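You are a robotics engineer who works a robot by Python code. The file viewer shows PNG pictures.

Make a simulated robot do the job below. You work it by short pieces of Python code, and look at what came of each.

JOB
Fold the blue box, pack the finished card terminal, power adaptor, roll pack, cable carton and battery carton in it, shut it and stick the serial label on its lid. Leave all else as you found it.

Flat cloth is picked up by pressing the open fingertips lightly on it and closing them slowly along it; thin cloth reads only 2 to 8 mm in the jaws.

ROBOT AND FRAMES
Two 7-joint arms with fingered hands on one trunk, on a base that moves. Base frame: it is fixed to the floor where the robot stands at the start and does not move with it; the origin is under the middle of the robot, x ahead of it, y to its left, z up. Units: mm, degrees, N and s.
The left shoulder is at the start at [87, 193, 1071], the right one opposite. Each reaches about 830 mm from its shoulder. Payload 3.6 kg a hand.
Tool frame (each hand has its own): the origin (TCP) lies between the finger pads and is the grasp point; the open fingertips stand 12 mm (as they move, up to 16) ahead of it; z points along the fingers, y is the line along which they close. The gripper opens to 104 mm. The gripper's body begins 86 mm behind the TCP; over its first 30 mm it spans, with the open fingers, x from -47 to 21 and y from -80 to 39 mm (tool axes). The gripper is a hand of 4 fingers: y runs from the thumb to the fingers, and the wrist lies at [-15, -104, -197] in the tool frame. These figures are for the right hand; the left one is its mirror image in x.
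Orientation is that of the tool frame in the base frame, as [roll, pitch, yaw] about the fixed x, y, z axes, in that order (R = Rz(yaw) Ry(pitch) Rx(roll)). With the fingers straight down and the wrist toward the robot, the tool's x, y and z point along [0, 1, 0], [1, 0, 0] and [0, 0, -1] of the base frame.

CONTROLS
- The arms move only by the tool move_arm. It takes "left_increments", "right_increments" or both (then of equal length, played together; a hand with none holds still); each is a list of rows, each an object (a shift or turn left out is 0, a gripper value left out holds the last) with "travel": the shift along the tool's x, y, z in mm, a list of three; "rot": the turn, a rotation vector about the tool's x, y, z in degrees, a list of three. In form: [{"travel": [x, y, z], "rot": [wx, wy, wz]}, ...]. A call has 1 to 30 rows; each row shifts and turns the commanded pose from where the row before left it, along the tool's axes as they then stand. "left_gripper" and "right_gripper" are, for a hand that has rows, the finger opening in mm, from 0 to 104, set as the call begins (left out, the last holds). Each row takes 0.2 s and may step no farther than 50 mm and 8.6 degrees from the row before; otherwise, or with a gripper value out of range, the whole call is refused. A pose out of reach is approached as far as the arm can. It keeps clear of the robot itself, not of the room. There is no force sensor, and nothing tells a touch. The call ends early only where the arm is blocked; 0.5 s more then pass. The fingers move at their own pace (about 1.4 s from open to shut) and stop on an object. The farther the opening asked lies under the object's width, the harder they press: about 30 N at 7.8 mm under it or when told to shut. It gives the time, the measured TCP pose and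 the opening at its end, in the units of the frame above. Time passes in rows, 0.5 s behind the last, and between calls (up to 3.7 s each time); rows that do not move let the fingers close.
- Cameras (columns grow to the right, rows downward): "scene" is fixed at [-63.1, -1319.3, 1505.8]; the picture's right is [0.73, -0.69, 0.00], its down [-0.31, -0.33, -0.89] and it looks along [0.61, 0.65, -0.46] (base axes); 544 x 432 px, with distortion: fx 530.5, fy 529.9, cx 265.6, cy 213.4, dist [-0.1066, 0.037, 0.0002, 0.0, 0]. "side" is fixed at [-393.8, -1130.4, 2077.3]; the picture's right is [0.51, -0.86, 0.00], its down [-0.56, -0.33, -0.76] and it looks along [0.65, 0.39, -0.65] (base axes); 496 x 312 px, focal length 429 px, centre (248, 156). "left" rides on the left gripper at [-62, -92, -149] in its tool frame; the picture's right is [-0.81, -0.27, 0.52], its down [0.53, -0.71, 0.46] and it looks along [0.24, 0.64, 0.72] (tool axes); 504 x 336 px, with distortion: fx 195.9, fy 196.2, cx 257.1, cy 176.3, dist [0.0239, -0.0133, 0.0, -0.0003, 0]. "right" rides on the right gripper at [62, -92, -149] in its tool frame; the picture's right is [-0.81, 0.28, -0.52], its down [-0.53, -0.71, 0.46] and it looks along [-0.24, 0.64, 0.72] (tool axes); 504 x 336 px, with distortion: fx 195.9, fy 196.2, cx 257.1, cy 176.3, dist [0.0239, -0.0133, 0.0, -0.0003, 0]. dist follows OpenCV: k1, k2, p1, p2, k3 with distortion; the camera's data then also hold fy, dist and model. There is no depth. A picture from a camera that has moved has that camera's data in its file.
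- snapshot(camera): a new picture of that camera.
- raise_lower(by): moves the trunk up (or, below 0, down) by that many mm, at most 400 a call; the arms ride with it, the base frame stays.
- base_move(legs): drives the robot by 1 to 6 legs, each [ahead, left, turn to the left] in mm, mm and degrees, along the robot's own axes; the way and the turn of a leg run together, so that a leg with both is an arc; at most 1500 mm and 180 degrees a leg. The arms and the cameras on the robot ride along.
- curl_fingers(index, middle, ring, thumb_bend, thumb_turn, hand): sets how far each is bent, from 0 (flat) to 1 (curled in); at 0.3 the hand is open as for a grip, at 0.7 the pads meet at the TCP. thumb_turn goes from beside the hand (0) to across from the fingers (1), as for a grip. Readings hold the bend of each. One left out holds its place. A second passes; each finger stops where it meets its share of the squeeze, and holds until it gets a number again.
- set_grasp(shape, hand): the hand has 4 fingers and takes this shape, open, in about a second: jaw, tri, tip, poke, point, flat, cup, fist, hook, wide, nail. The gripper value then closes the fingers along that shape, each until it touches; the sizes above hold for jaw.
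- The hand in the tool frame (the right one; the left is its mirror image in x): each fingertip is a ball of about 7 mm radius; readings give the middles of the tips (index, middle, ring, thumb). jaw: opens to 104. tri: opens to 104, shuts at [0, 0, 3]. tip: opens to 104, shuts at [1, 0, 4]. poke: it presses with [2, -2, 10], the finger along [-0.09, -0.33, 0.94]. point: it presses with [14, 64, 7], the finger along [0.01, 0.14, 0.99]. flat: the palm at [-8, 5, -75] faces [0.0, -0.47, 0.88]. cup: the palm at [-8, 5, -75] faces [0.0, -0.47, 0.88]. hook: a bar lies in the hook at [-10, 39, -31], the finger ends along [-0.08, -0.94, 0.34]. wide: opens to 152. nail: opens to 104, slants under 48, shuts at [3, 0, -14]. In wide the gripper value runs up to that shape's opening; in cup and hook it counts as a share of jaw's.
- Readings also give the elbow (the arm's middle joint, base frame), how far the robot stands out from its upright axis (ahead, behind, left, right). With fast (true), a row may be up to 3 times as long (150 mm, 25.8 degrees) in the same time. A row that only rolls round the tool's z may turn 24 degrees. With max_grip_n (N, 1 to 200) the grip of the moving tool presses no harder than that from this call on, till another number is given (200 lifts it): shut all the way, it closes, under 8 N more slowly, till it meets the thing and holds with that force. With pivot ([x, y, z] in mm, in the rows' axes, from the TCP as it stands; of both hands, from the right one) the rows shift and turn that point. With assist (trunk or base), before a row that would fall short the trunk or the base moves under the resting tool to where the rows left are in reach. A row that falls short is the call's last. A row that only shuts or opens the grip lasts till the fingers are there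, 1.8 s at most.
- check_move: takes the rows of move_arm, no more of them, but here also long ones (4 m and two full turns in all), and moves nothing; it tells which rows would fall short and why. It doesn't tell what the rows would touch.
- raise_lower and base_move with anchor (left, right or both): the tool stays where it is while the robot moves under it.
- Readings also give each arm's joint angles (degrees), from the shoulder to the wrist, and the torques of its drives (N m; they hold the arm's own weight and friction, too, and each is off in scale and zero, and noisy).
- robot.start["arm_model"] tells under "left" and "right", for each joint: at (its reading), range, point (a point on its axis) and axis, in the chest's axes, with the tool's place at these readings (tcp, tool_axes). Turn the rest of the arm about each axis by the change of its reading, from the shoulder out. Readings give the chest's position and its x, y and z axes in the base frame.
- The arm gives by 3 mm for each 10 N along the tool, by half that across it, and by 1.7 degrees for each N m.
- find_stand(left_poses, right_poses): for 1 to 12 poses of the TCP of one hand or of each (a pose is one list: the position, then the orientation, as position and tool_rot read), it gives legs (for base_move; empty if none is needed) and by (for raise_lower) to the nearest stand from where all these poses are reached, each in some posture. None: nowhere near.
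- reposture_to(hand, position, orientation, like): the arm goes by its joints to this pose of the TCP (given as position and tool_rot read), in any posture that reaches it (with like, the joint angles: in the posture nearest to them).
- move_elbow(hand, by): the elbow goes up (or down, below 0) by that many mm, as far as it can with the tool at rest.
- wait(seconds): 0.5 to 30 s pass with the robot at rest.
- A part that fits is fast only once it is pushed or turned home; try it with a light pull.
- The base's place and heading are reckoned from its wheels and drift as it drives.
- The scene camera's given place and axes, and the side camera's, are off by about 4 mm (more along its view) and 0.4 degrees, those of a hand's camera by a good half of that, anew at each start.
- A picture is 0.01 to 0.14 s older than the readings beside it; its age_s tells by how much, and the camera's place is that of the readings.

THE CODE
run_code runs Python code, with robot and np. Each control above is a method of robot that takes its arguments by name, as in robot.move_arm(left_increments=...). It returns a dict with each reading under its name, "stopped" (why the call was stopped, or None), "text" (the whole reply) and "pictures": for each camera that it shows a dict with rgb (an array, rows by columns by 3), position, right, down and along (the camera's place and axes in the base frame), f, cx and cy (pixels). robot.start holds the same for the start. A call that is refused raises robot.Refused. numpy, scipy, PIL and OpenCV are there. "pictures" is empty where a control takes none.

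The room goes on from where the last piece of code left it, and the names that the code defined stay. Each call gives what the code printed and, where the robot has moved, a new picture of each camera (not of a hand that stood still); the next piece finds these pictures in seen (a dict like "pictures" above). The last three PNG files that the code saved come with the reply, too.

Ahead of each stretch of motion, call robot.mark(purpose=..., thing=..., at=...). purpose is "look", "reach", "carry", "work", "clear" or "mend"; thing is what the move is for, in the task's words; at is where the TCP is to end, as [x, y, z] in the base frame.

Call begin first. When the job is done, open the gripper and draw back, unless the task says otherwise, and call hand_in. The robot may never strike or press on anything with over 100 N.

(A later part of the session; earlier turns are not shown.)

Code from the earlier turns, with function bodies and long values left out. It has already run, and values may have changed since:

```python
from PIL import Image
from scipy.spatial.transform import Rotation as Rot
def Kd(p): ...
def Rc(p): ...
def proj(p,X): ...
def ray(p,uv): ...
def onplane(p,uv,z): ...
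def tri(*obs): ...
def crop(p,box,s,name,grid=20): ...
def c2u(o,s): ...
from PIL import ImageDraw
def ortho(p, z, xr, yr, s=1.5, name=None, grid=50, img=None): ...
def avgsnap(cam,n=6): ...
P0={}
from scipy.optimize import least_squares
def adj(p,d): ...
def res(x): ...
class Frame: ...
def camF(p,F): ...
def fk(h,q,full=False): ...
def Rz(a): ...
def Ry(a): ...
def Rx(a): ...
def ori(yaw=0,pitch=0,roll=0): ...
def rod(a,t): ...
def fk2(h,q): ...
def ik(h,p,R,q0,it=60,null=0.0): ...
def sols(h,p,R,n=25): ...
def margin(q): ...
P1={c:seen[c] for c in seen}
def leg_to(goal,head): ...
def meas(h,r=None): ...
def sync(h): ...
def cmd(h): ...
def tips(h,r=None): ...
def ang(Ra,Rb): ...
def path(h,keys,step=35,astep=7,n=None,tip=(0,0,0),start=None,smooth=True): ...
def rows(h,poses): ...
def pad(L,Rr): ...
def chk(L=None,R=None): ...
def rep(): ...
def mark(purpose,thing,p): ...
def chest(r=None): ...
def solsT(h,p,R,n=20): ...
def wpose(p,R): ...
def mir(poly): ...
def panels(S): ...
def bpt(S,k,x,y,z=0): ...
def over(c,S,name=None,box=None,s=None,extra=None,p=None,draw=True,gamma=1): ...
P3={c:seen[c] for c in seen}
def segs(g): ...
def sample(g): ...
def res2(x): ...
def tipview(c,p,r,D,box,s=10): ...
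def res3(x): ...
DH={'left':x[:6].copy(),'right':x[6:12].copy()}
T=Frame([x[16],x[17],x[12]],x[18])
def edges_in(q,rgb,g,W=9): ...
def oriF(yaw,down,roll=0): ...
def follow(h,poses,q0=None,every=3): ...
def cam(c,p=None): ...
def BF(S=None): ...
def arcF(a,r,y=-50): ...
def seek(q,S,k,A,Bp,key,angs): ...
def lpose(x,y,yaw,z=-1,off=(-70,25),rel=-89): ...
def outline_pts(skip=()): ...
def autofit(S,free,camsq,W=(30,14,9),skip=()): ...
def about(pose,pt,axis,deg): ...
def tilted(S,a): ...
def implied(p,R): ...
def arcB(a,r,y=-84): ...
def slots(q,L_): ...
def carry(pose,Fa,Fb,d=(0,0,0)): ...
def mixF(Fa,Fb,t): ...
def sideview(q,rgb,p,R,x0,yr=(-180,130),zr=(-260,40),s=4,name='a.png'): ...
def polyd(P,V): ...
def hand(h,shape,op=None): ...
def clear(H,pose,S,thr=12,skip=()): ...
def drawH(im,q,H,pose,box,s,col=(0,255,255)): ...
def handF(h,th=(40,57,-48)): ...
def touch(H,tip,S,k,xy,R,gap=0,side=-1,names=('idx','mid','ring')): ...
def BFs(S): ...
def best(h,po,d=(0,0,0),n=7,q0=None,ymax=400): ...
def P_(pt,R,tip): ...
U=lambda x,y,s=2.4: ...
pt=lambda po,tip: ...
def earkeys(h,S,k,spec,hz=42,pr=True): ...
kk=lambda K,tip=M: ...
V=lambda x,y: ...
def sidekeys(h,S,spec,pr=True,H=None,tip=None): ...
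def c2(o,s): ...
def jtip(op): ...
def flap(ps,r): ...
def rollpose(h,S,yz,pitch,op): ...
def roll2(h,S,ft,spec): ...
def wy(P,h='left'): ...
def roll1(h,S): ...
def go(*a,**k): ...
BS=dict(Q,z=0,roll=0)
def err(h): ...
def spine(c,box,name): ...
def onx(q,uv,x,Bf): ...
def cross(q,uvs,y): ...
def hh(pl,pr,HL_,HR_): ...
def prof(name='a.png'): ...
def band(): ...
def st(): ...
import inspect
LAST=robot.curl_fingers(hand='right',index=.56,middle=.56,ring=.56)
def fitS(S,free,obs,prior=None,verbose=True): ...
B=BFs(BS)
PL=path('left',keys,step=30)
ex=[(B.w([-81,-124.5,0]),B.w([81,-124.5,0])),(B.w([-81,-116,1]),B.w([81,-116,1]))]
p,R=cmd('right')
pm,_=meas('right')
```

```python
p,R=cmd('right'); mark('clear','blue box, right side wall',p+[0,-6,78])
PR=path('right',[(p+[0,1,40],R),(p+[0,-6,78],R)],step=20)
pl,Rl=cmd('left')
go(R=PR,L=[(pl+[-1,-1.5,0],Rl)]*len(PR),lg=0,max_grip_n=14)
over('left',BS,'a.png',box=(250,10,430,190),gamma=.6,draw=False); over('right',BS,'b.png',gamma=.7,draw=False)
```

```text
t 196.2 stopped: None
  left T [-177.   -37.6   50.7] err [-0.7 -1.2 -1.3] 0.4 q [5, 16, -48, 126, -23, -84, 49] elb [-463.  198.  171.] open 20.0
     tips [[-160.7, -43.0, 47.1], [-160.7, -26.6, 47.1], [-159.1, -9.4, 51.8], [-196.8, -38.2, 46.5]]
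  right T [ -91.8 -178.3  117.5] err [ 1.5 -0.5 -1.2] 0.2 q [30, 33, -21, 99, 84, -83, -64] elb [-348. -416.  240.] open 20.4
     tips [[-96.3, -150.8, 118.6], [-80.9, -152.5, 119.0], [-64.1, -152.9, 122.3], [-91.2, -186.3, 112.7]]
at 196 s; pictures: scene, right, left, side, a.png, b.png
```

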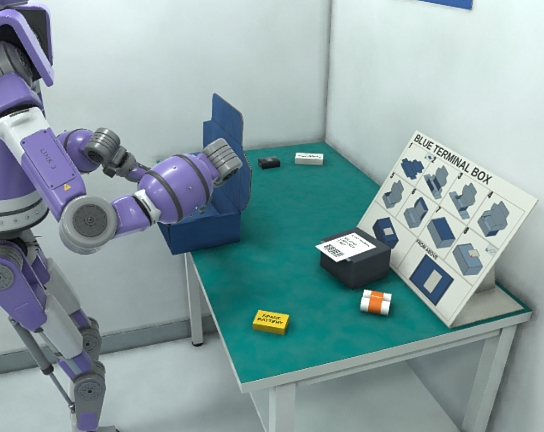

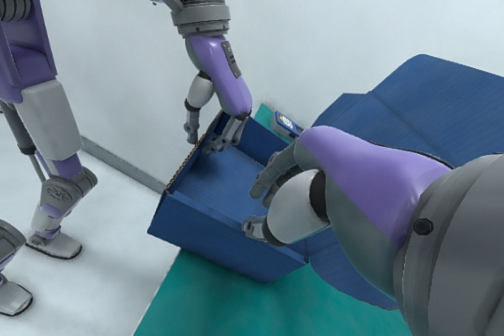

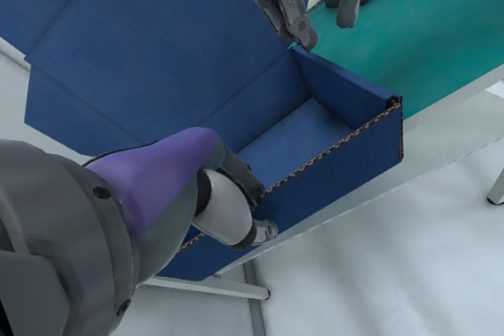

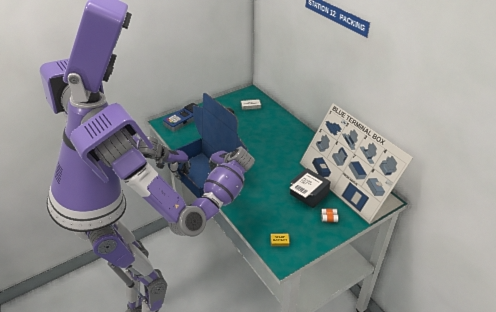

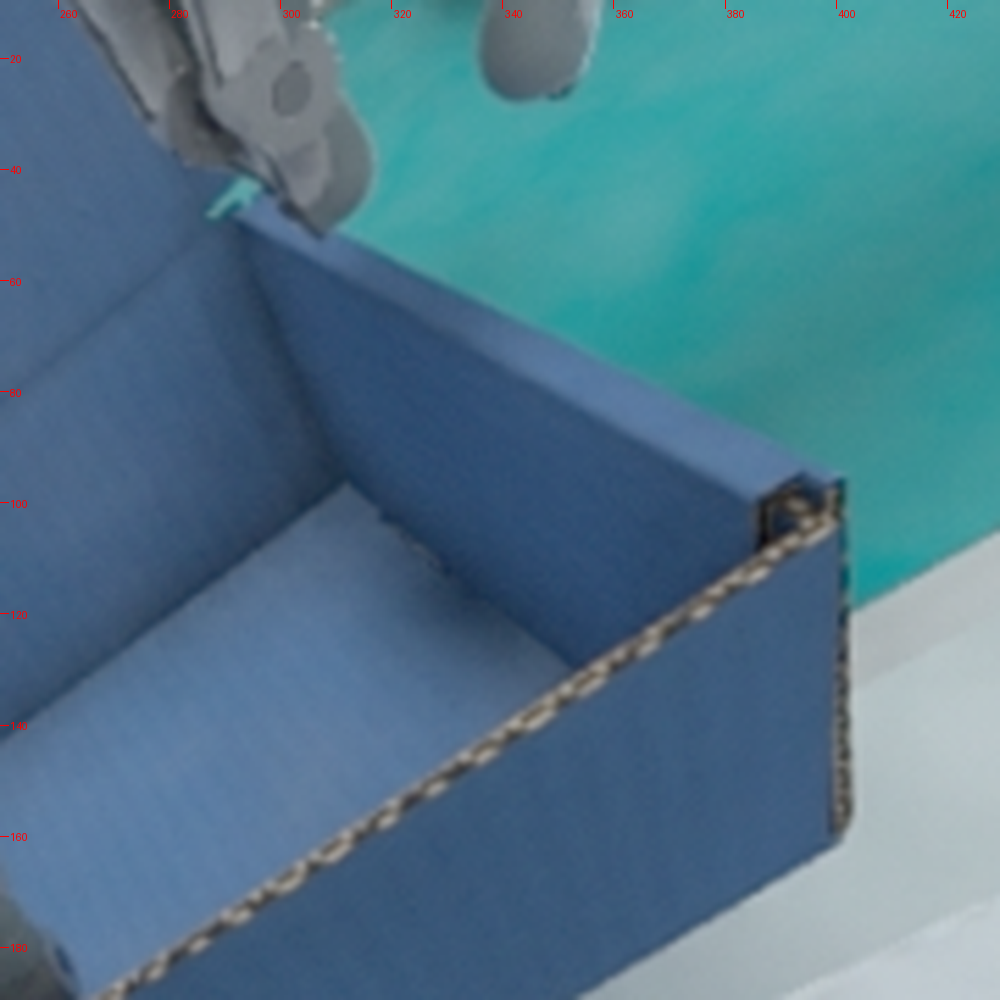

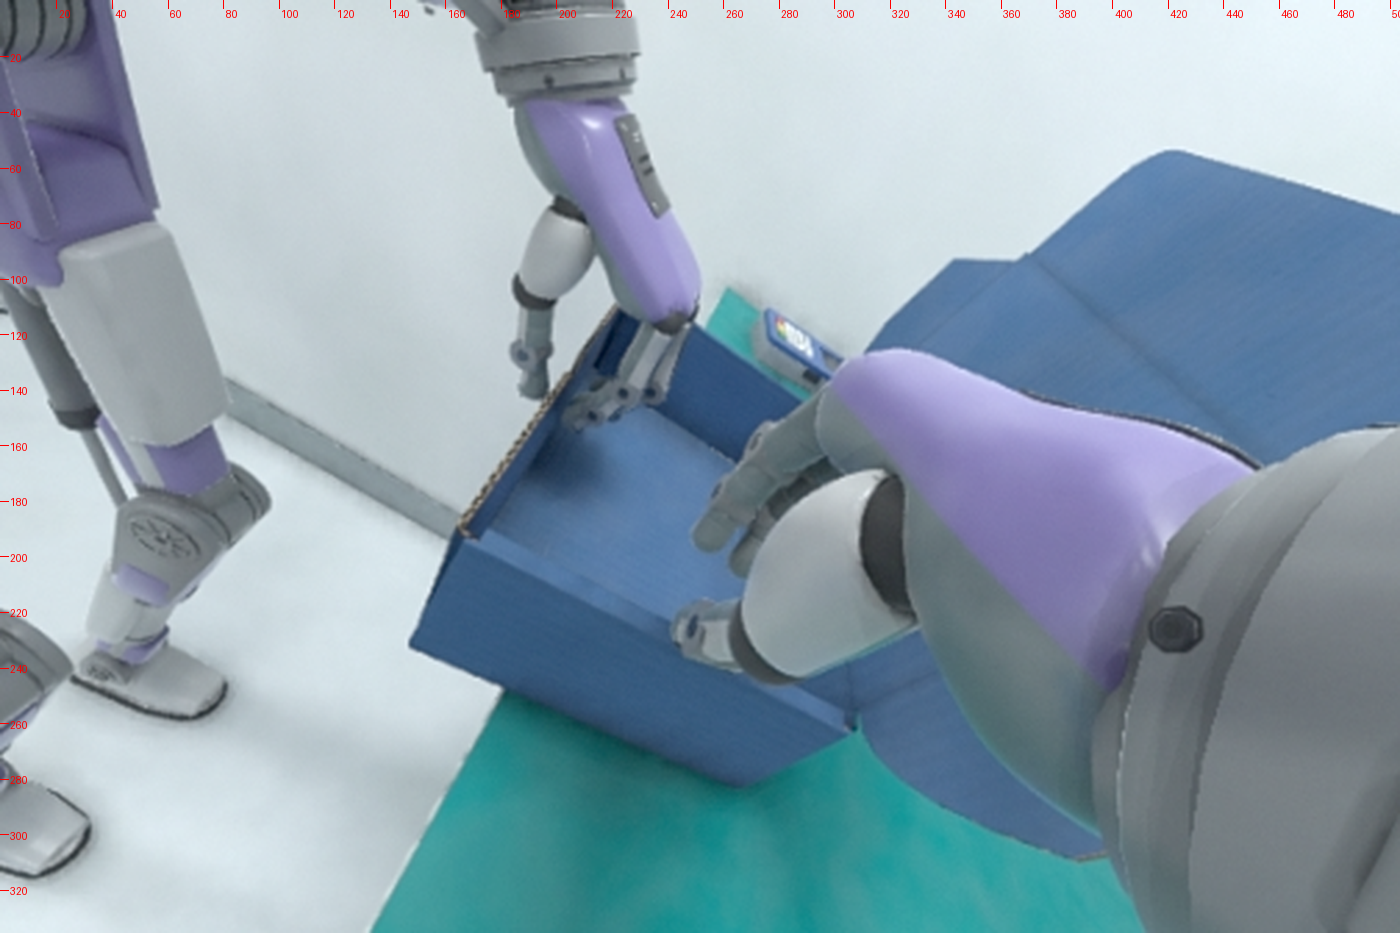

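```python
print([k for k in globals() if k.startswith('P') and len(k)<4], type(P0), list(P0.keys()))
for n in ('P0','P1','P2','P3','P4'):
    P=globals()[n]
    for c in P:
        try: print(n,c,np.round(P[c]['position']))
        except Exception as e: print(n,c,type(P[c]))
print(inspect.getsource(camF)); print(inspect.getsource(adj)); print(DH)
```

```text
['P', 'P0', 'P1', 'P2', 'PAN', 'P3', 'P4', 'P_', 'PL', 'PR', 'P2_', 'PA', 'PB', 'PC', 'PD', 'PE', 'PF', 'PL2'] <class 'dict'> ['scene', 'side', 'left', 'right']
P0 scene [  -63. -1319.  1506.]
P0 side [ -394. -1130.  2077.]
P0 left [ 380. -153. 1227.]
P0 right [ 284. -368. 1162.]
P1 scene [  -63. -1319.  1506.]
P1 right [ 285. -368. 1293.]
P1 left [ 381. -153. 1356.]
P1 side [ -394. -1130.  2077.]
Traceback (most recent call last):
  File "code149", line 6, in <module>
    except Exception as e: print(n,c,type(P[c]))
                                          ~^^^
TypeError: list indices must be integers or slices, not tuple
at 196 s; pictures: none, as the robot has not moved
```

```python
def ispic(d): return isinstance(d,dict) and 'rgb' in d
for n,v in list(globals().items()):
    if n.startswith('_'): continue
    if ispic(v): print('pic',n,v['rgb'].shape,np.round(v['position']),np.round(v['along'],2))
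    elif isinstance(v,dict):
        for c,w in v.items():
            if ispic(w) and c in('left','right'): print('dict',n,c,np.round(w['position']),np.round(T.l(w['position'])),np.round(w['along'],2))
print(DH)
import os; print(os.listdir('.'))
```

```text
dict seen right [ 492. -496. 1069.] [-152. -301.  245.] [ 0.5  0.6 -0.6]
dict seen left [ 460. -261. 1018.] [-276.  -98.  194.] [ 0.7 -0.1 -0.7]
dict P0 left [ 380. -153. 1227.] [-393.  -32.  403.] [ 0.6  0.2 -0.7]
dict P0 right [ 284. -368. 1162.] [-394. -267.  339.] [ 0.6 -0.2 -0.7]
dict C0 left [-393.  -35.  404.] [-1148.  -236.  -420.] [ 0.5  0.5 -0.7]
dict C0 right [-391. -267.  338.] [-1052.  -448.  -486.] [ 0.7  0.  -0.7]
pic Cs (432, 544, 3) [ -319. -1279.   676.] [ 0.3  0.8 -0.5]
pic Cd (312, 496, 3) [ -697. -1241.  1251.] [ 0.4  0.6 -0.7]
dict P1 right [ 285. -368. 1293.] [-394. -267.  469.] [ 0.6 -0.2 -0.7]
dict P1 left [ 381. -153. 1356.] [-392.  -32.  533.] [ 0.6  0.2 -0.7]
dict P3 right [ 402. -600. 1294.] [-193. -432.  470.] [ 0.5 -0.5 -0.7]
dict P3 left [ 641. -265. 1023.] [-109.  -29.  200.] [ 0.7 -0.  -0.7]
dict P4 right [ 401. -599. 1293.] [-194. -432.  469.] [ 0.5 -0.5 -0.7]
dict P4 left [ 642. -263.  984.] [-109.  -27.  160.] [ 0.7 -0.  -0.7]
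pic ql (336, 504, 3) [-326. -148.  227.] [ 0.8 -0.1 -0.6]
pic qs (432, 544, 3) [ -328. -1281.   682.] [ 0.3  0.8 -0.5]
pic qd (312, 496, 3) [ -705. -1241.  1255.] [ 0.4  0.6 -0.7]
pic qr (336, 504, 3) [-155. -291.  137.] [ 0.2  0.8 -0.6]
pic qs0 (432, 544, 3) [ -328. -1281.   682.] [ 0.3  0.8 -0.5]
pic qL (336, 504, 3) [-149.  216.  242.] [ 0.3 -0.7 -0.7]
pic qR (336, 504, 3) [-155. -286.  138.] [ 0.2  0.8 -0.6]
{'left': array([-2.5, -0.7, -4.6,  0. ,  0. , -0. ]), 'right': array([-0.3, -0.2, -0.9, -0.1,  0. , -0. ])}
['now.json', '.link', '.new', 'a.png', '.mark', 'c.png', '.shown', 'printed.txt', 'pics', 'b.png']
at 196 s; pictures: none, as the robot has not moved
```

```python
print(len(os.listdir('pics')),sorted(os.listdir('pics'))[:12])
Qs=cam('scene',P1['scene']); Qd=cam('side',P1['side']); Ql=cam('left',P1['left']); Qr=cam('right',P3['right'])
def view(q,name,box=None,s=None,extra=None,gamma=1,boxes=()):
    H_,W_=q['rgb'].shape[:2]; box=box or (0,0,W_,H_); s=s or min(1400/(box[2]-box[0]),1000/(box[3]-box[1]))
    rgb=q['rgb'] if gamma==1 else (255*(q['rgb']/255.)**gamma).astype(np.uint8)
    im=Image.fromarray(rgb).crop(box); im=im.resize((int(im.width*s),int(im.height*s)),Image.LANCZOS); d=ImageDraw.Draw(im)
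    def line(A,B_,col):
        uv=proj(q,np.linspace(A,B_,8)); ok=uv[:,0]>-9000; uv=(uv+.5-box[:2])*s
        for i in range(7):
            if ok[i] and ok[i+1]: d.line([*uv[i],*uv[i+1]],fill=col)
    for b in boxes:
        V=bcorners(b)
        for i in range(4): line(V[i],V[(i+1)%4],(255,255,0)); line(V[4+i],V[4+(i+1)%4],(255,255,0)); line(V[i],V[i+4],(255,255,0))
    for A,B_ in extra or []: line(np.array(A,float),np.array(B_,float),(255,80,80))
    g=20 if box[2]-box[0]>150 else 10
    for u in range((box[0]//g+1)*g,box[2],g): x=(u-box[0]+.5)*s; d.line([x,0,x,8],fill=(255,0,0)); d.text((x+2,8),str(u),fill=(255,0,0))
    for v in range((box[1]//g+1)*g,box[3],g): y=(v-box[1]+.5)*s; d.line([0,y,8,y],fill=(255,0,0)); d.text((10,y-5),str(v),fill=(255,0,0))
    if name: im.save(name)
    return im
def bcorners(b):
    "b: x,y,yaw,L,W,H[,z0]; corners 0-3 bottom, 4-7 top: (+L,+W),(-L,+W),(-L,-W),(+L,-W)"
    x,y,yaw,L,W,H=b[:6]; z0=b[6] if len(b)>6 else -2
    V=np.array([[sx*L/2,sy*W/2,z] for z in(z0,z0+H) for sx,sy in((1,1),(-1,1),(-1,-1),(1,-1))])
    return V@Rz(yaw).T+[x,y,0]
IT={'term':[55,370,12,200,85,50],'adap':[250,290,0,60,45,30],'cable':[390,285,-30,100,50,35],'batt':[-32,-500,-33,65,45,20],'roll':[195,-515,-33,60,55,28]}
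view(Qs,'a.png',box=(160,135,340,190),boxes=IT.values()); view(Qd,'b.png',box=(150,85,280,145),boxes=IT.values()); view(Ql,'c.png',boxes=IT.values())
```

```text
1344 ['000_left.json', '000_left.png', '000_right.json', '000_right.png', '000_scene.json', '000_scene.png', '000_side.json', '000_side.png', '001_left.json', '001_left.png', '001_right.json', '001_right.png']
at 196 s; pictures: a.png, b.png, c.png
```

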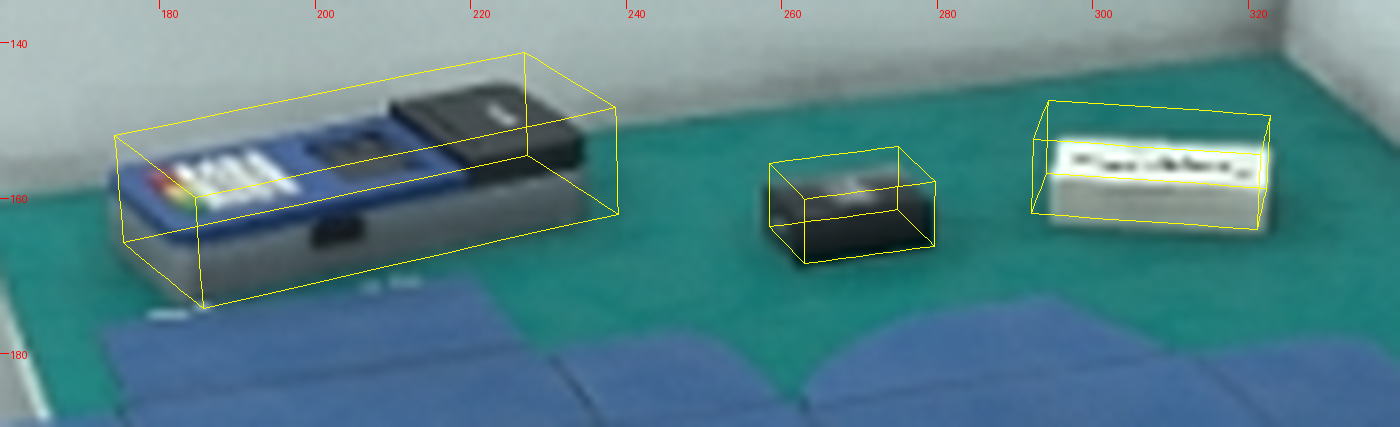

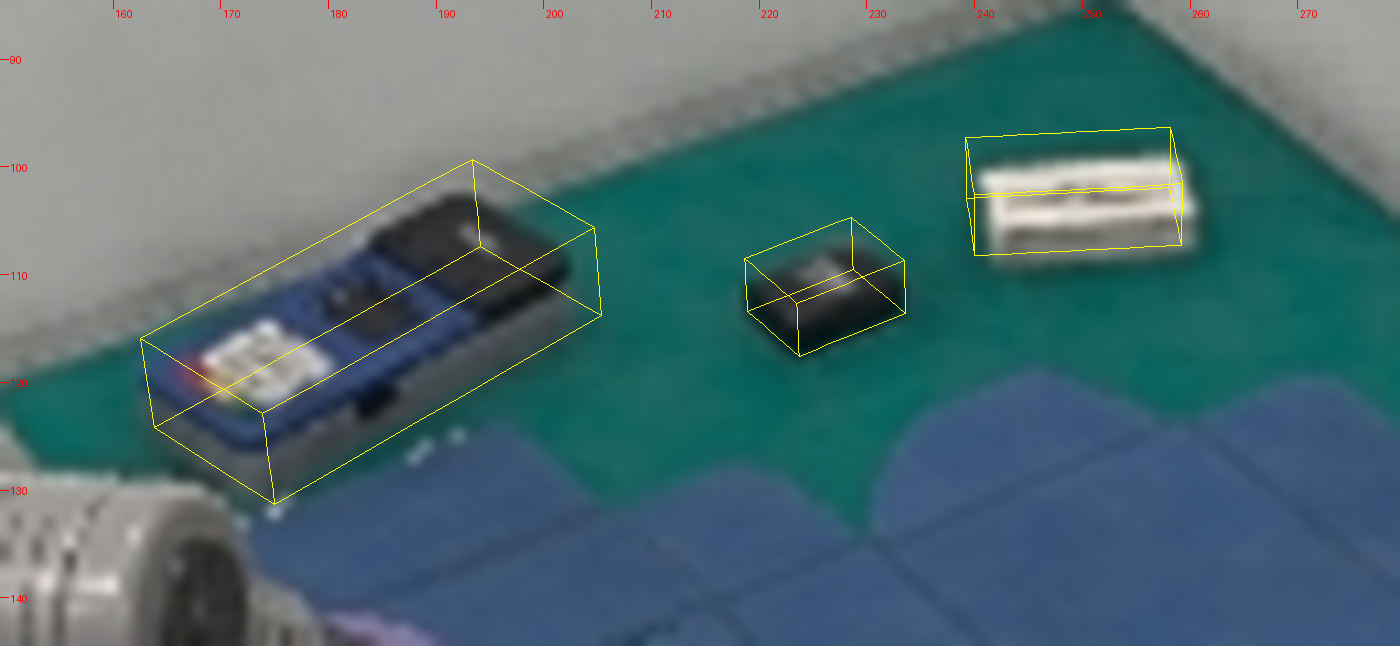

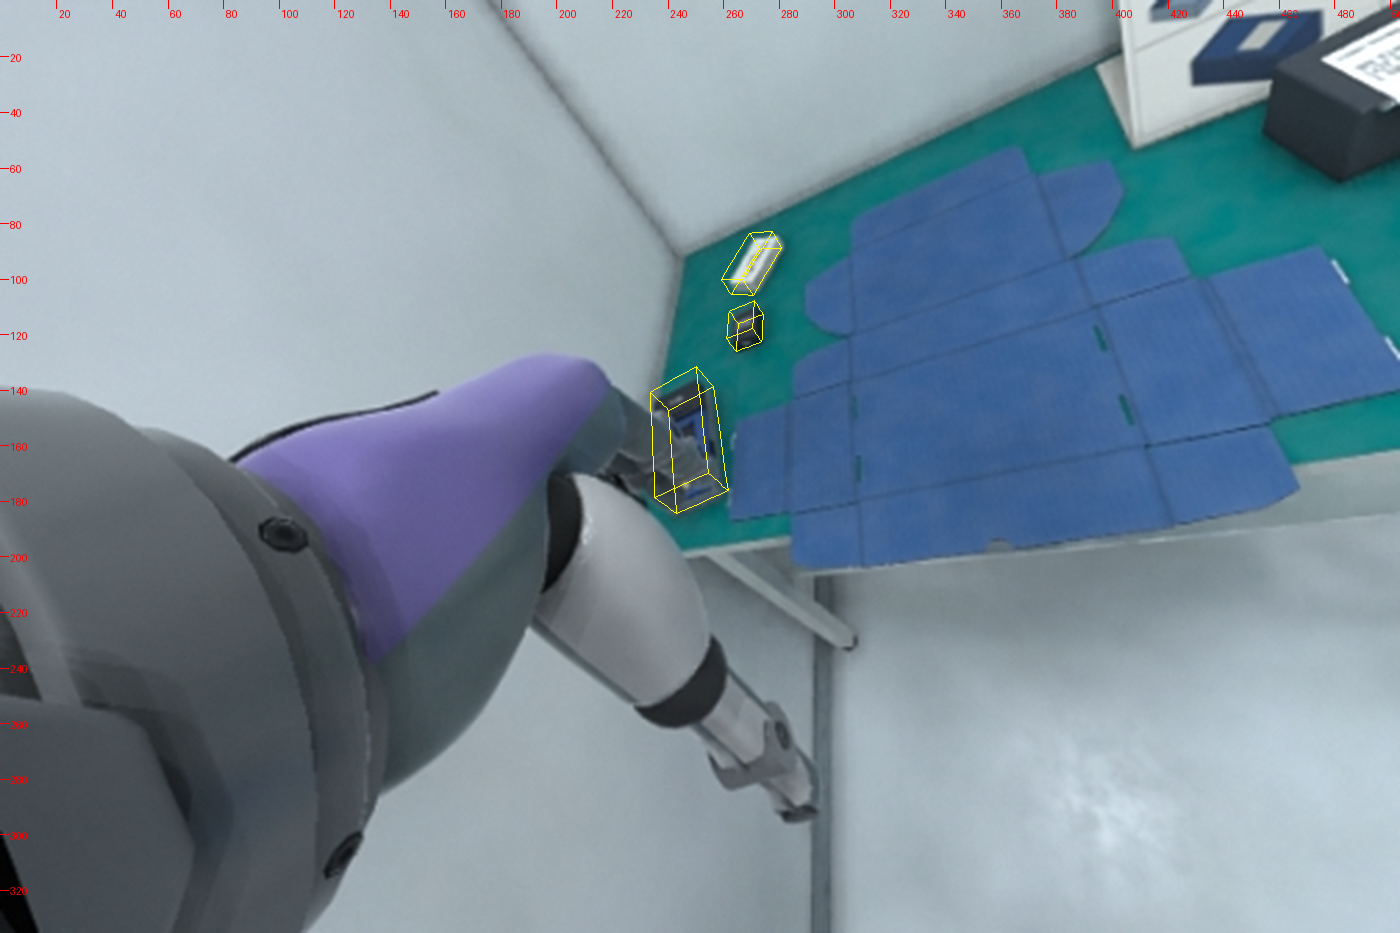

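```python
def fitB(b,obs,free=range(6)):
    free=list(free)
    def rs(v):
        c=list(b)
        for i,x in zip(free,v): c[i]=x
        V=bcorners(c); r=[]
        for q,i,uv in obs:
            if np.ndim(i)==0: r+=list(proj(q,V[i])[0]-uv)
            else:
                n=np.cross(V[i[0]]-q['position'],V[i[1]]-q['position']); r.append(ray(q,uv)[0]@n/np.linalg.norm(n)*q['f'])
        return np.r_[r,[(x-b[i])/200 for i,x in zip(free,v)]]
    s=least_squares(rs,[b[i] for i in free],loss='soft_l1'); c=list(b)
    for i,x in zip(free,s.x): c[i]=round(float(x),1)
    print(c,'res',np.round(s.fun[:-len(free)],1).tolist()); return c
a=c2((160,135),1400/180); d=c2((150,85),1400/130)
IT['cable']=fitB(IT['cable'],[(Qs,5,a(1058,138)),(Qs,6,a(1053,178)),(Qs,7,a(1268,188)),(Qs,4,a(1272,148)),(Qs,2,a(1053,223)),(Qs,3,a(1267,234)),(Qd,5,d(980,170)),(Qd,4,d(1185,157)),(Qd,7,d(1196,213)),(Qd,6,d(990,226)),(Qd,2,d(992,266)),(Qd,3,d(1195,252))])
IT['adap']=fitB(IT['adap'],[(Qs,5,a(764,183)),(Qs,6,a(797,210)),(Qs,7,a(934,192)),(Qs,4,a(897,165)),(Qs,2,a(800,268)),(Qs,3,a(934,247)),(Qd,5,d(748,283)),(Qd,4,d(850,243)),(Qd,7,d(905,278)),(Qd,6,d(797,322)),(Qd,2,d(800,360))])
IT['term']=fitB([55,370,12,190,80,32],[(Qs,(5,4),a(250,150)),(Qs,(5,4),a(380,118)),(Qs,(6,7),a(220,232)),(Qs,(6,7),a(450,180)),(Qs,(2,3),a(230,300)),(Qs,(2,3),a(540,222)),(Qs,(5,6),a(140,205)),(Qs,(3,7),a(583,170)),(Qs,(1,2),a(150,272)),
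   (Qd,(5,4),d(200,335)),(Qd,(5,4),d(350,258)),(Qd,(6,7),d(290,425)),(Qd,(6,7),d(460,325)),(Qd,(5,6),d(190,412)),(Qd,(2,3),d(320,478)),(Qd,(2,3),d(520,350)),(Qd,(1,2),d(210,472)),(Qd,(3,7),d(573,280))])
view(Qs,'a.png',box=(240,230,420,345),boxes=IT.values()); view(Qd,'b.png',box=(260,165,350,255),boxes=IT.values()); view(Qr,'c.png',boxes=IT.values())
```

```text
[391.3, 275.2, -27.5, 96.1, 48.6, 21.8] res [0.2, -0.1, -0.3, -0.2, 0.3, 0.0, 0.3, 0.1, -0.5, -0.0, 0.1, 0.1, 0.2, 0.2, -0.6, 0.0, -0.2, -0.0, 0.5, 0.2, 0.3, -0.0, -0.2, -0.1]
[246.3, 283.7, 3.0, 62.4, 38.7, 25.1] res [0.2, 0.1, 0.3, 0.6, -0.1, 0.3, -0.0, -0.1, -0.1, 0.1, -0.2, 0.1, -0.1, -0.1, 0.4, -0.7, -0.1, -0.5, -0.1, -0.2, -0.2, 0.4]
[45.8, 372.6, 13.7, 191.6, 82.5, 30.8] res [0.3, -0.1, -0.0, 0.1, 0.2, -0.3, 0.1, -0.2, -0.2, -0.5, 0.2, -0.4, -0.3, 0.2, 0.5, 0.0, 0.0, 0.5]
at 196 s; pictures: a.png, b.png, c.png
```

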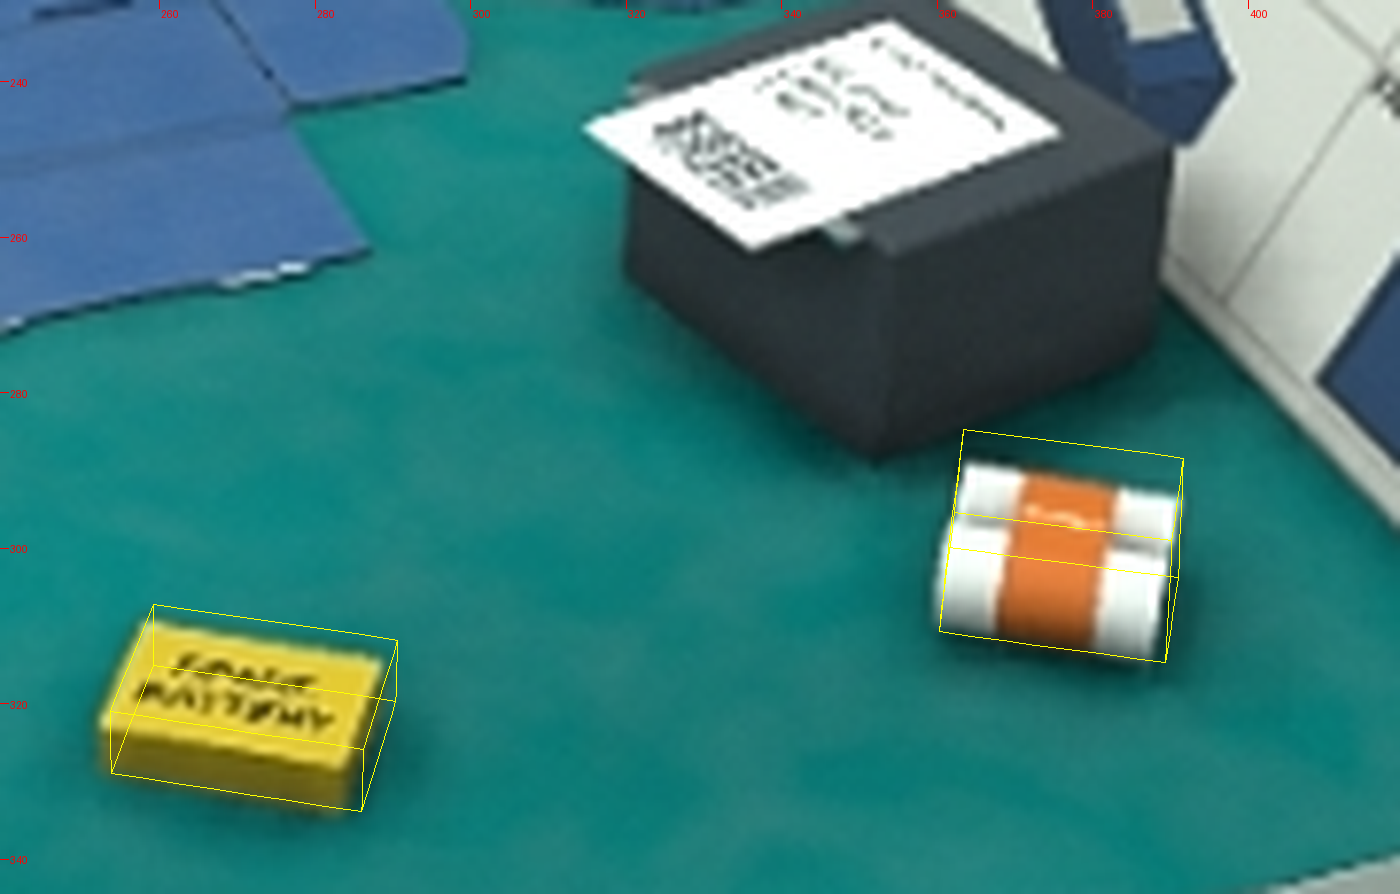

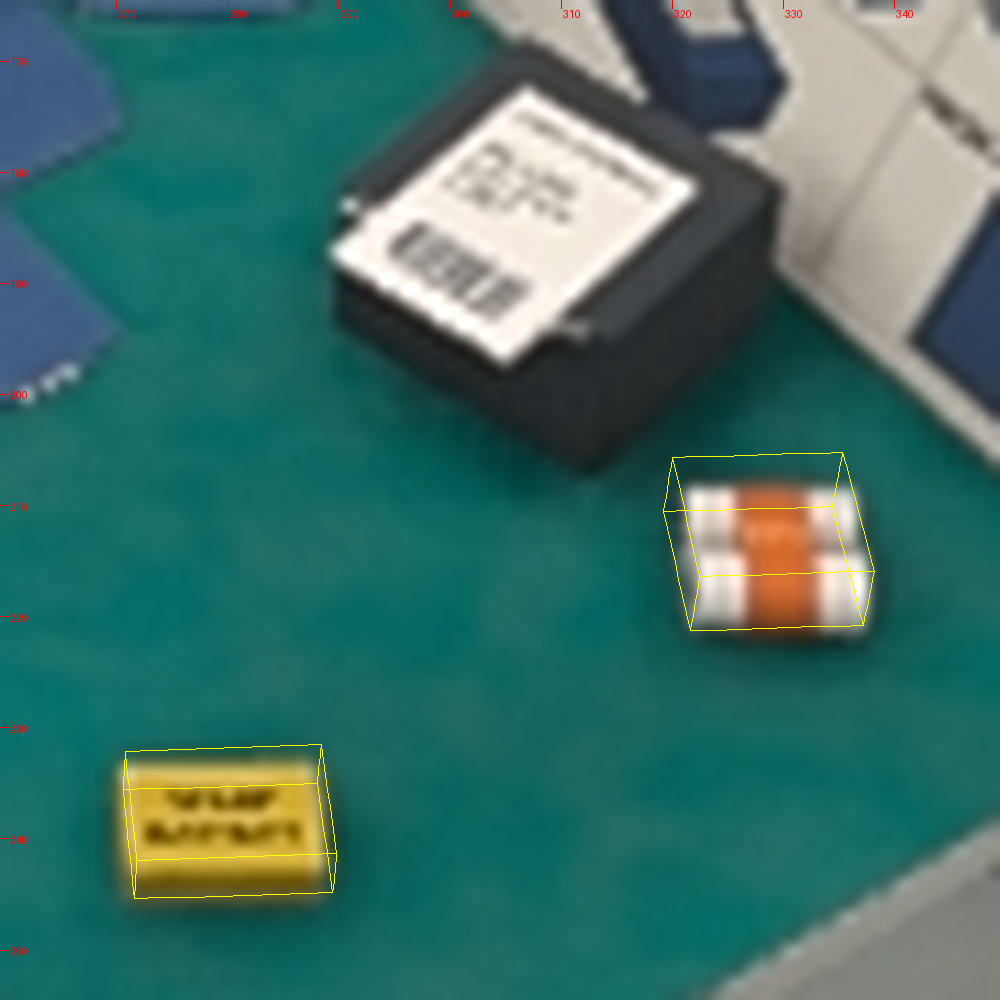

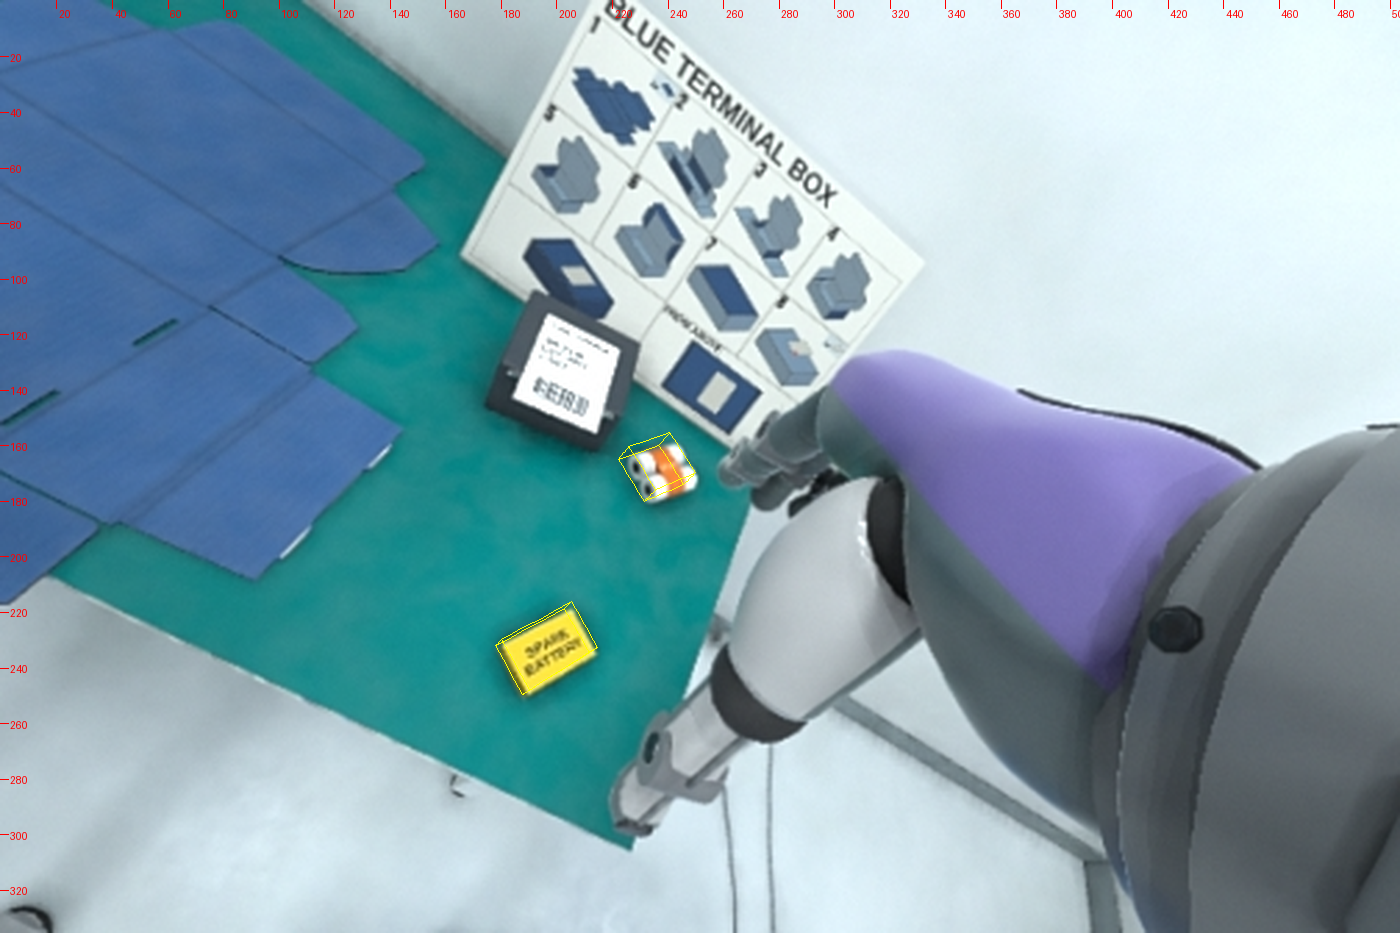

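```python
a=c2((240,230),1400/180); d=c2((260,165),1000/90); e=c2((0,0),1400/504)
IT['batt']=fitB(IT['batt'],[(Qs,5,a(143,620)),(Qs,4,a(386,657)),(Qs,7,a(347,768)),(Qs,6,a(100,724)),(Qs,2,a(101,772)),(Qs,3,a(346,815)),(Qd,5,d(118,763)),(Qd,4,d(322,760)),(Qd,7,d(335,872)),(Qd,6,d(127,875)),(Qd,2,d(127,903)),(Qd,3,d(332,899))])
lab=[tri((Qs,a(*u)),(Qd,d(*v)),(Qr,e(*w))) for u,v,w in (((583,128),(330,252),(512,401)),((752,250),(506,363),(598,433)),((1063,131),(698,187),(621,351)),((887,20),(526,86),(548,313)))]
for l in lab: print(np.round(l[0],1),l[1])
LABc=np.array([l[0] for l in lab]); print(np.linalg.norm(LABc-np.roll(LABc,1,0),axis=1))
IT['roll']=[196,-518,-33,57,52,26]
view(Qr,'a.png',box=(165,95,265,195),boxes=[IT['roll']]); view(Qs,'b.png',box=(345,275,405,325),boxes=[IT['roll']])
IT['disp']=[225,-384,11,125,116,76]
def stand(L=(),R=()):
    f=lambda P:[[*map(float,T.w(p)),*map(float,Rot.from_matrix(T.R@Rm).as_euler('xyz',degrees=True))] for p,Rm in P]
    kw={}
    if L: kw['left_poses']=f(L)
    if R: kw['right_poses']=f(R)
    r=robot.find_stand(**kw); print(r['text'][:600]); return r
print(LAST['robot x, y, heading'],{k:v for k,v in LAST.items() if k not in('pictures','text')})
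```

```text
[-35.2, -500.5, -34.3, 64.9, 44.6, 16.0] res [0.2, -0.0, 0.2, 0.2, 0.3, -0.1, -0.2, 0.2, -0.2, 0.3, 0.3, 0.2, 0.2, 0.0, -0.6, 0.0, -0.6, -0.3, 0.1, -0.3, -0.1, -0.1, -0.6, 0.0]
[ 117.1 -365.2   74.5] [0.5, 1.3, 1.4]
[ 134.1 -440.5   75.3] [0.5, 1.3, 1.7]
[ 244.7 -416.2   76.5] [0.3, 0.5, 0.2]
[ 229.8 -339.9   75.7] [1.0, 0.6, 0.4]
[115.5  77.3 113.3  77.7]
[296.4, -146.2, -24.0] {'stopped': None, 'clock': 196.2, 'left_position': [575.6, -245.2, 874.3], 'left_tool_rot': [176.9, 0.4, 66.7], 'left_opening': 20.0, 'left_shape': 'wide', 'left_bend': [0.63, 0.63, 0.62, 0.61, 1.0], 'left_fingertips': [[-5.5, 16.0, 4.5], [10.9, 16.1, 4.4], [28.1, 18.2, -0.4], [-0.4, -20.0, 3.1]], 'left_joint angles': [4.8, 16.5, -47.7, 125.5, -23.3, -83.6, 49.4], 'left_joint torques': [2.16, -2.26, 1.92, 7.05, -0.49, 0.56, -0.1], 'left_elbow': [409.1, 86.2, 995.0], 'right_position': [596.8, -408.3, 941.1], 'right_tool_rot': [167.2, -0.1, 156.0], 'right_opening': 20.4, 'right_shape': 'fingers', 'right_bend': [0.54, 0.56, 0.55, 0.7, 1.0], 'right_fingertips': [[4.6, 27.1, 5.0], [-10.8, 25.6, 4.2], [-27.6, 26.0, 0.9], [-0.6, -8.9, 2.9]], 'right_joint angles': [29.8, 33.2, -21.1, 98.8, 83.7, -82.8, -63.9], 'right_joint torques': [11.87, 4.45, 4.48, 6.21, 0.73, 0.38, -0.08], 'right_elbow': [266.0, -522.5, 1063.7], "left joints allow a turn about the tool's z of": [310.0, -10.0], "right joints allow a turn about the tool's z of": [140.0, -140.0], 'trunk travel left (down, up)': [-525.0, 11.0], 'robot x, y, heading': [296.4, -146.2, -24.0], 'stands out': [447.0, 260.0, 332.0, 430.0], 'chest position': [287.9, -145.7, 1306.6], 'chest axes': [[0.8985, -0.4041, -0.1712], [0.4102, 0.912, 0.0], [0.1561, -0.0702, 0.9852]]}
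at 196 s; pictures: a.png, b.png
```

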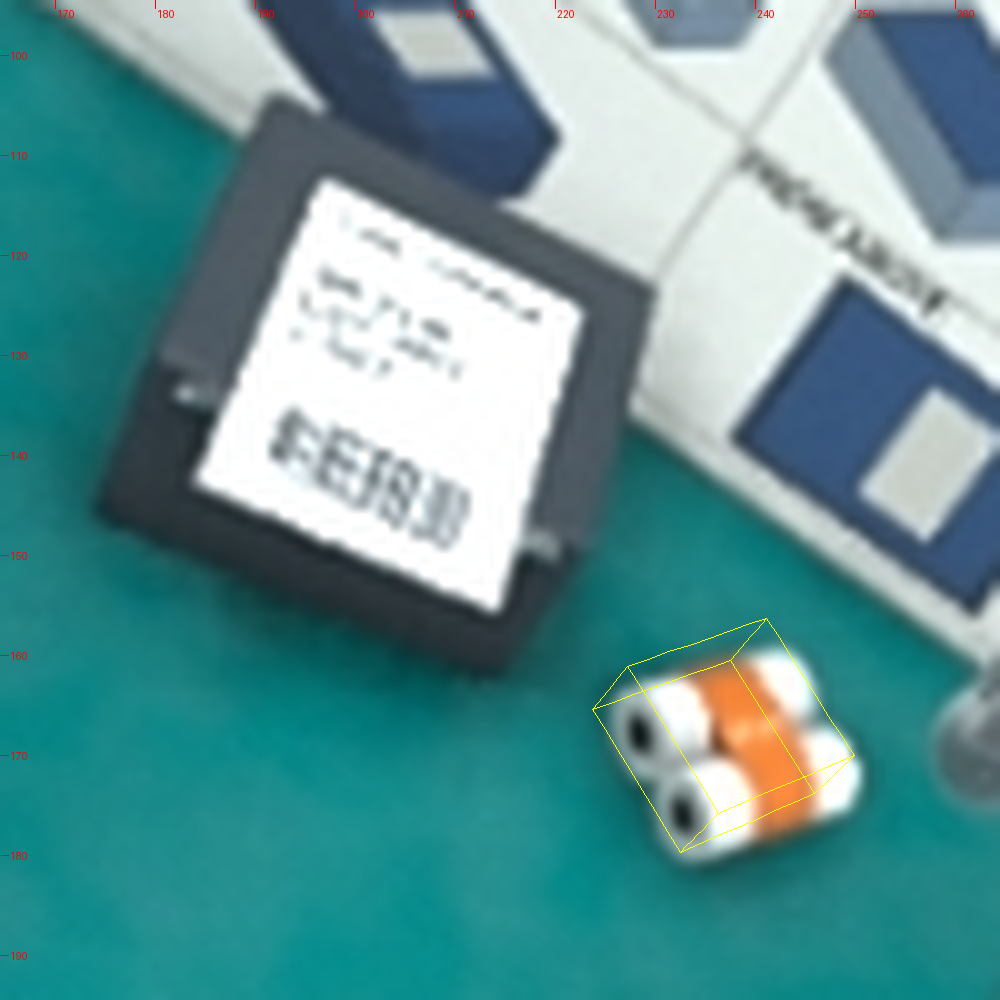

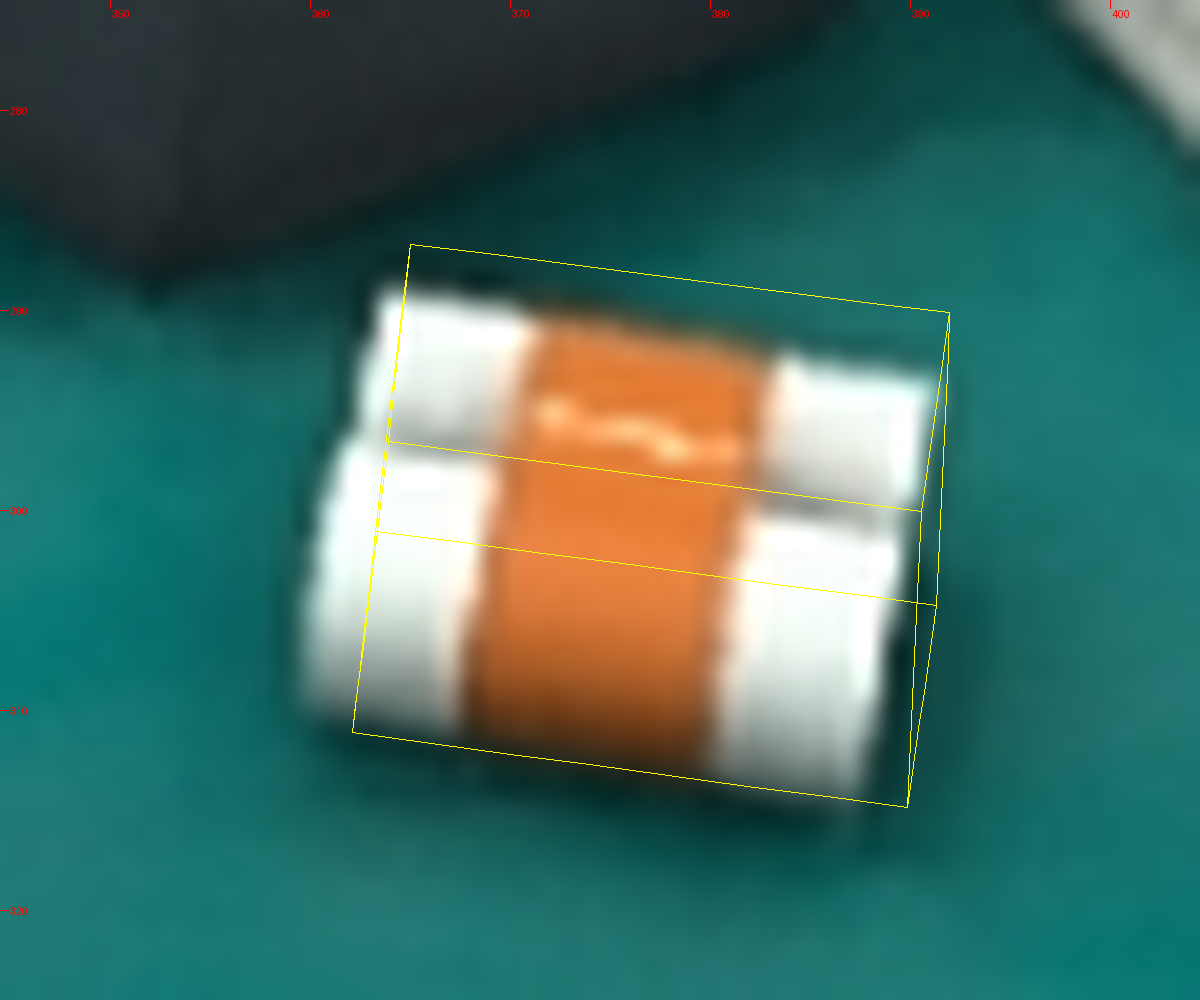

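```python
IT['roll']=[192,-518,-34,57,60,30]
print(chest())
def show(h,name,po,ds):
    for d_ in ds: print(' ',name,d_,best(h,po,np.array(d_,float),ymax=440))
ds=[(0,0,0),(130,0,-60),(130,80,-60),(130,160,-60)]
for yaw in (103.7,-76.3):
    show('left',f'term L {yaw}',(np.array([46,372.6,16]),ori(yaw,0)),ds)
show('right','term R',(np.array([46,372.6,16]),ori(103.7,0)),ds)
show('left','adap',(np.array([246,284,12]),ori(3,0)),ds[1:3])
show('left','cable',(np.array([391,275,12]),ori(-27.5,0)),ds[1:3]+[(150,0,-150),(150,60,-200)])
show('left','cable 62 roll',(np.array([391,275,12]),ori(62.5,0,25)),ds[1:3])
show('left','cable 62 roll-',(np.array([391,275,12]),ori(62.5,0,-25)),ds[1:3])
show('right','roll56',(np.array([192,-518,14]),ori(56,0)),ds[1:])
show('right','roll-34',(np.array([192,-518,14]),ori(-34,0)),ds[1:])
show('right','batt56',(np.array([-35,-500,8]),ori(56,0)),ds[1:])
show('right','batt-34',(np.array([-35,-500,8]),ori(-34,0)),ds[1:])
```

```text
(array([-480.4,  -62.6,  483. ]), array([[ 1. ,  0. ,  0.2],
       [-0. ,  1. , -0. ],
       [-0.2,  0. ,  1. ]]))
  term L 103.7 (0, 0, 0) (26, [59, 16, -7, 28, -21, -82, 100], [-213, 210, 303])
  term L 103.7 (130, 0, -60) (11, [28, 7, 18, 92, -37, -104, 73], [-208, 179, 135])
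  term L 103.7 (130, 80, -60) (7, [26, -2, 12, 97, -45, -108, 76], [-214, 207, 128])
  term L 103.7 (130, 160, -60) (5, [25, -11, 7, 98, -53, -110, 80], [-219, 232, 132])
  term L -76.3 (0, 0, 0) None
  term L -76.3 (130, 0, -60) (41, [43, 65, -46, 62, 115, -74, -98], [-228, 404, 307])
  term L -76.3 (130, 80, -60) (28, [23, 47, -4, 80, 83, -87, -80], [-251, 436, 218])
  term L -76.3 (130, 160, -60) None
  term R (0, 0, 0) None
  term R (130, 0, -60) None
  term R (130, 80, -60) None
  term R (130, 160, -60) None
  adap (130, 0, -60) (62, [63, 47, -65, 64, 53, -42, 26], [-134, 337, 288])
  adap (130, 80, -60) (64, [60, 41, -62, 71, 40, -50, 39], [-124, 393, 269])
  cable (130, 0, -60) None
  cable (130, 80, -60) None
  cable (150, 0, -150) None
  cable (150, 60, -200) None
  cable 62 roll (130, 0, -60) None
  cable 62 roll (130, 80, -60) None
  cable 62 roll- (130, 0, -60) None
  cable 62 roll- (130, 80, -60) None
  roll56 (130, 0, -60) None
  roll56 (130, 80, -60) None
  roll56 (130, 160, -60) None
  roll-34 (130, 0, -60) (62, [55, 55, -57, 71, 37, -53, 59], [-181, -497, 289])
  roll-34 (130, 80, -60) (52, [60, 55, -62, 54, 50, -42, 43], [-172, -418, 303])
  roll-34 (130, 160, -60) None
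  batt56 (130, 0, -60) (44, [-7, 56, 15, 88, 94, -71, -75], [-356, -519, 251])
  batt56 (130, 80, -60) (36, [4, 59, 11, 67, 98, -79, -89], [-323, -446, 262])
  batt56 (130, 160, -60) (22, [46, 66, -48, 24, 126, -82, -115], [-232, -372, 311])
  batt-34 (130, 0, -60) (25, [41, 90, -77, 119, 14, -50, 105], [-314, -567, 398])
  batt-34 (130, 80, -60) (37, [53, 94, -89, 107, 19, -34, 98], [-328, -489, 413])
  batt-34 (130, 160, -60) (53, [51, 93, -88, 91, 33, -20, 82], [-327, -409, 413])
at 196 s; pictures: none, as the robot has not moved
```

```python
qs=cam('scene'); qd=cam('side')
ax=T.l([296.4,-146.2,0]); print(ax)
def circ(c,r,z,n=24): 
    P_=[[c[0]+r*np.cos(t),c[1]+r*np.sin(t),z] for t in np.linspace(0,2*np.pi,n+1)]; return list(zip(P_[:-1],P_[1:]))
ex=circ(ax,140,120)+[([ax[0],ax[1],-820],[ax[0],ax[1],480])]+[([-121.7+.027*y0,y0,z],[-121.7+.027*y1,y1,z]) for z in(-2,-32,-100) for y0,y1 in((-632,0),(0,460))]
view(qd,'a.png',box=(20,90,420,312),extra=ex); view(qs,'b.png',box=(0,150,420,432),extra=ex)
```

```text
[-472.4  -59.7 -823.6]
at 197 s; pictures: a.png, b.png
```

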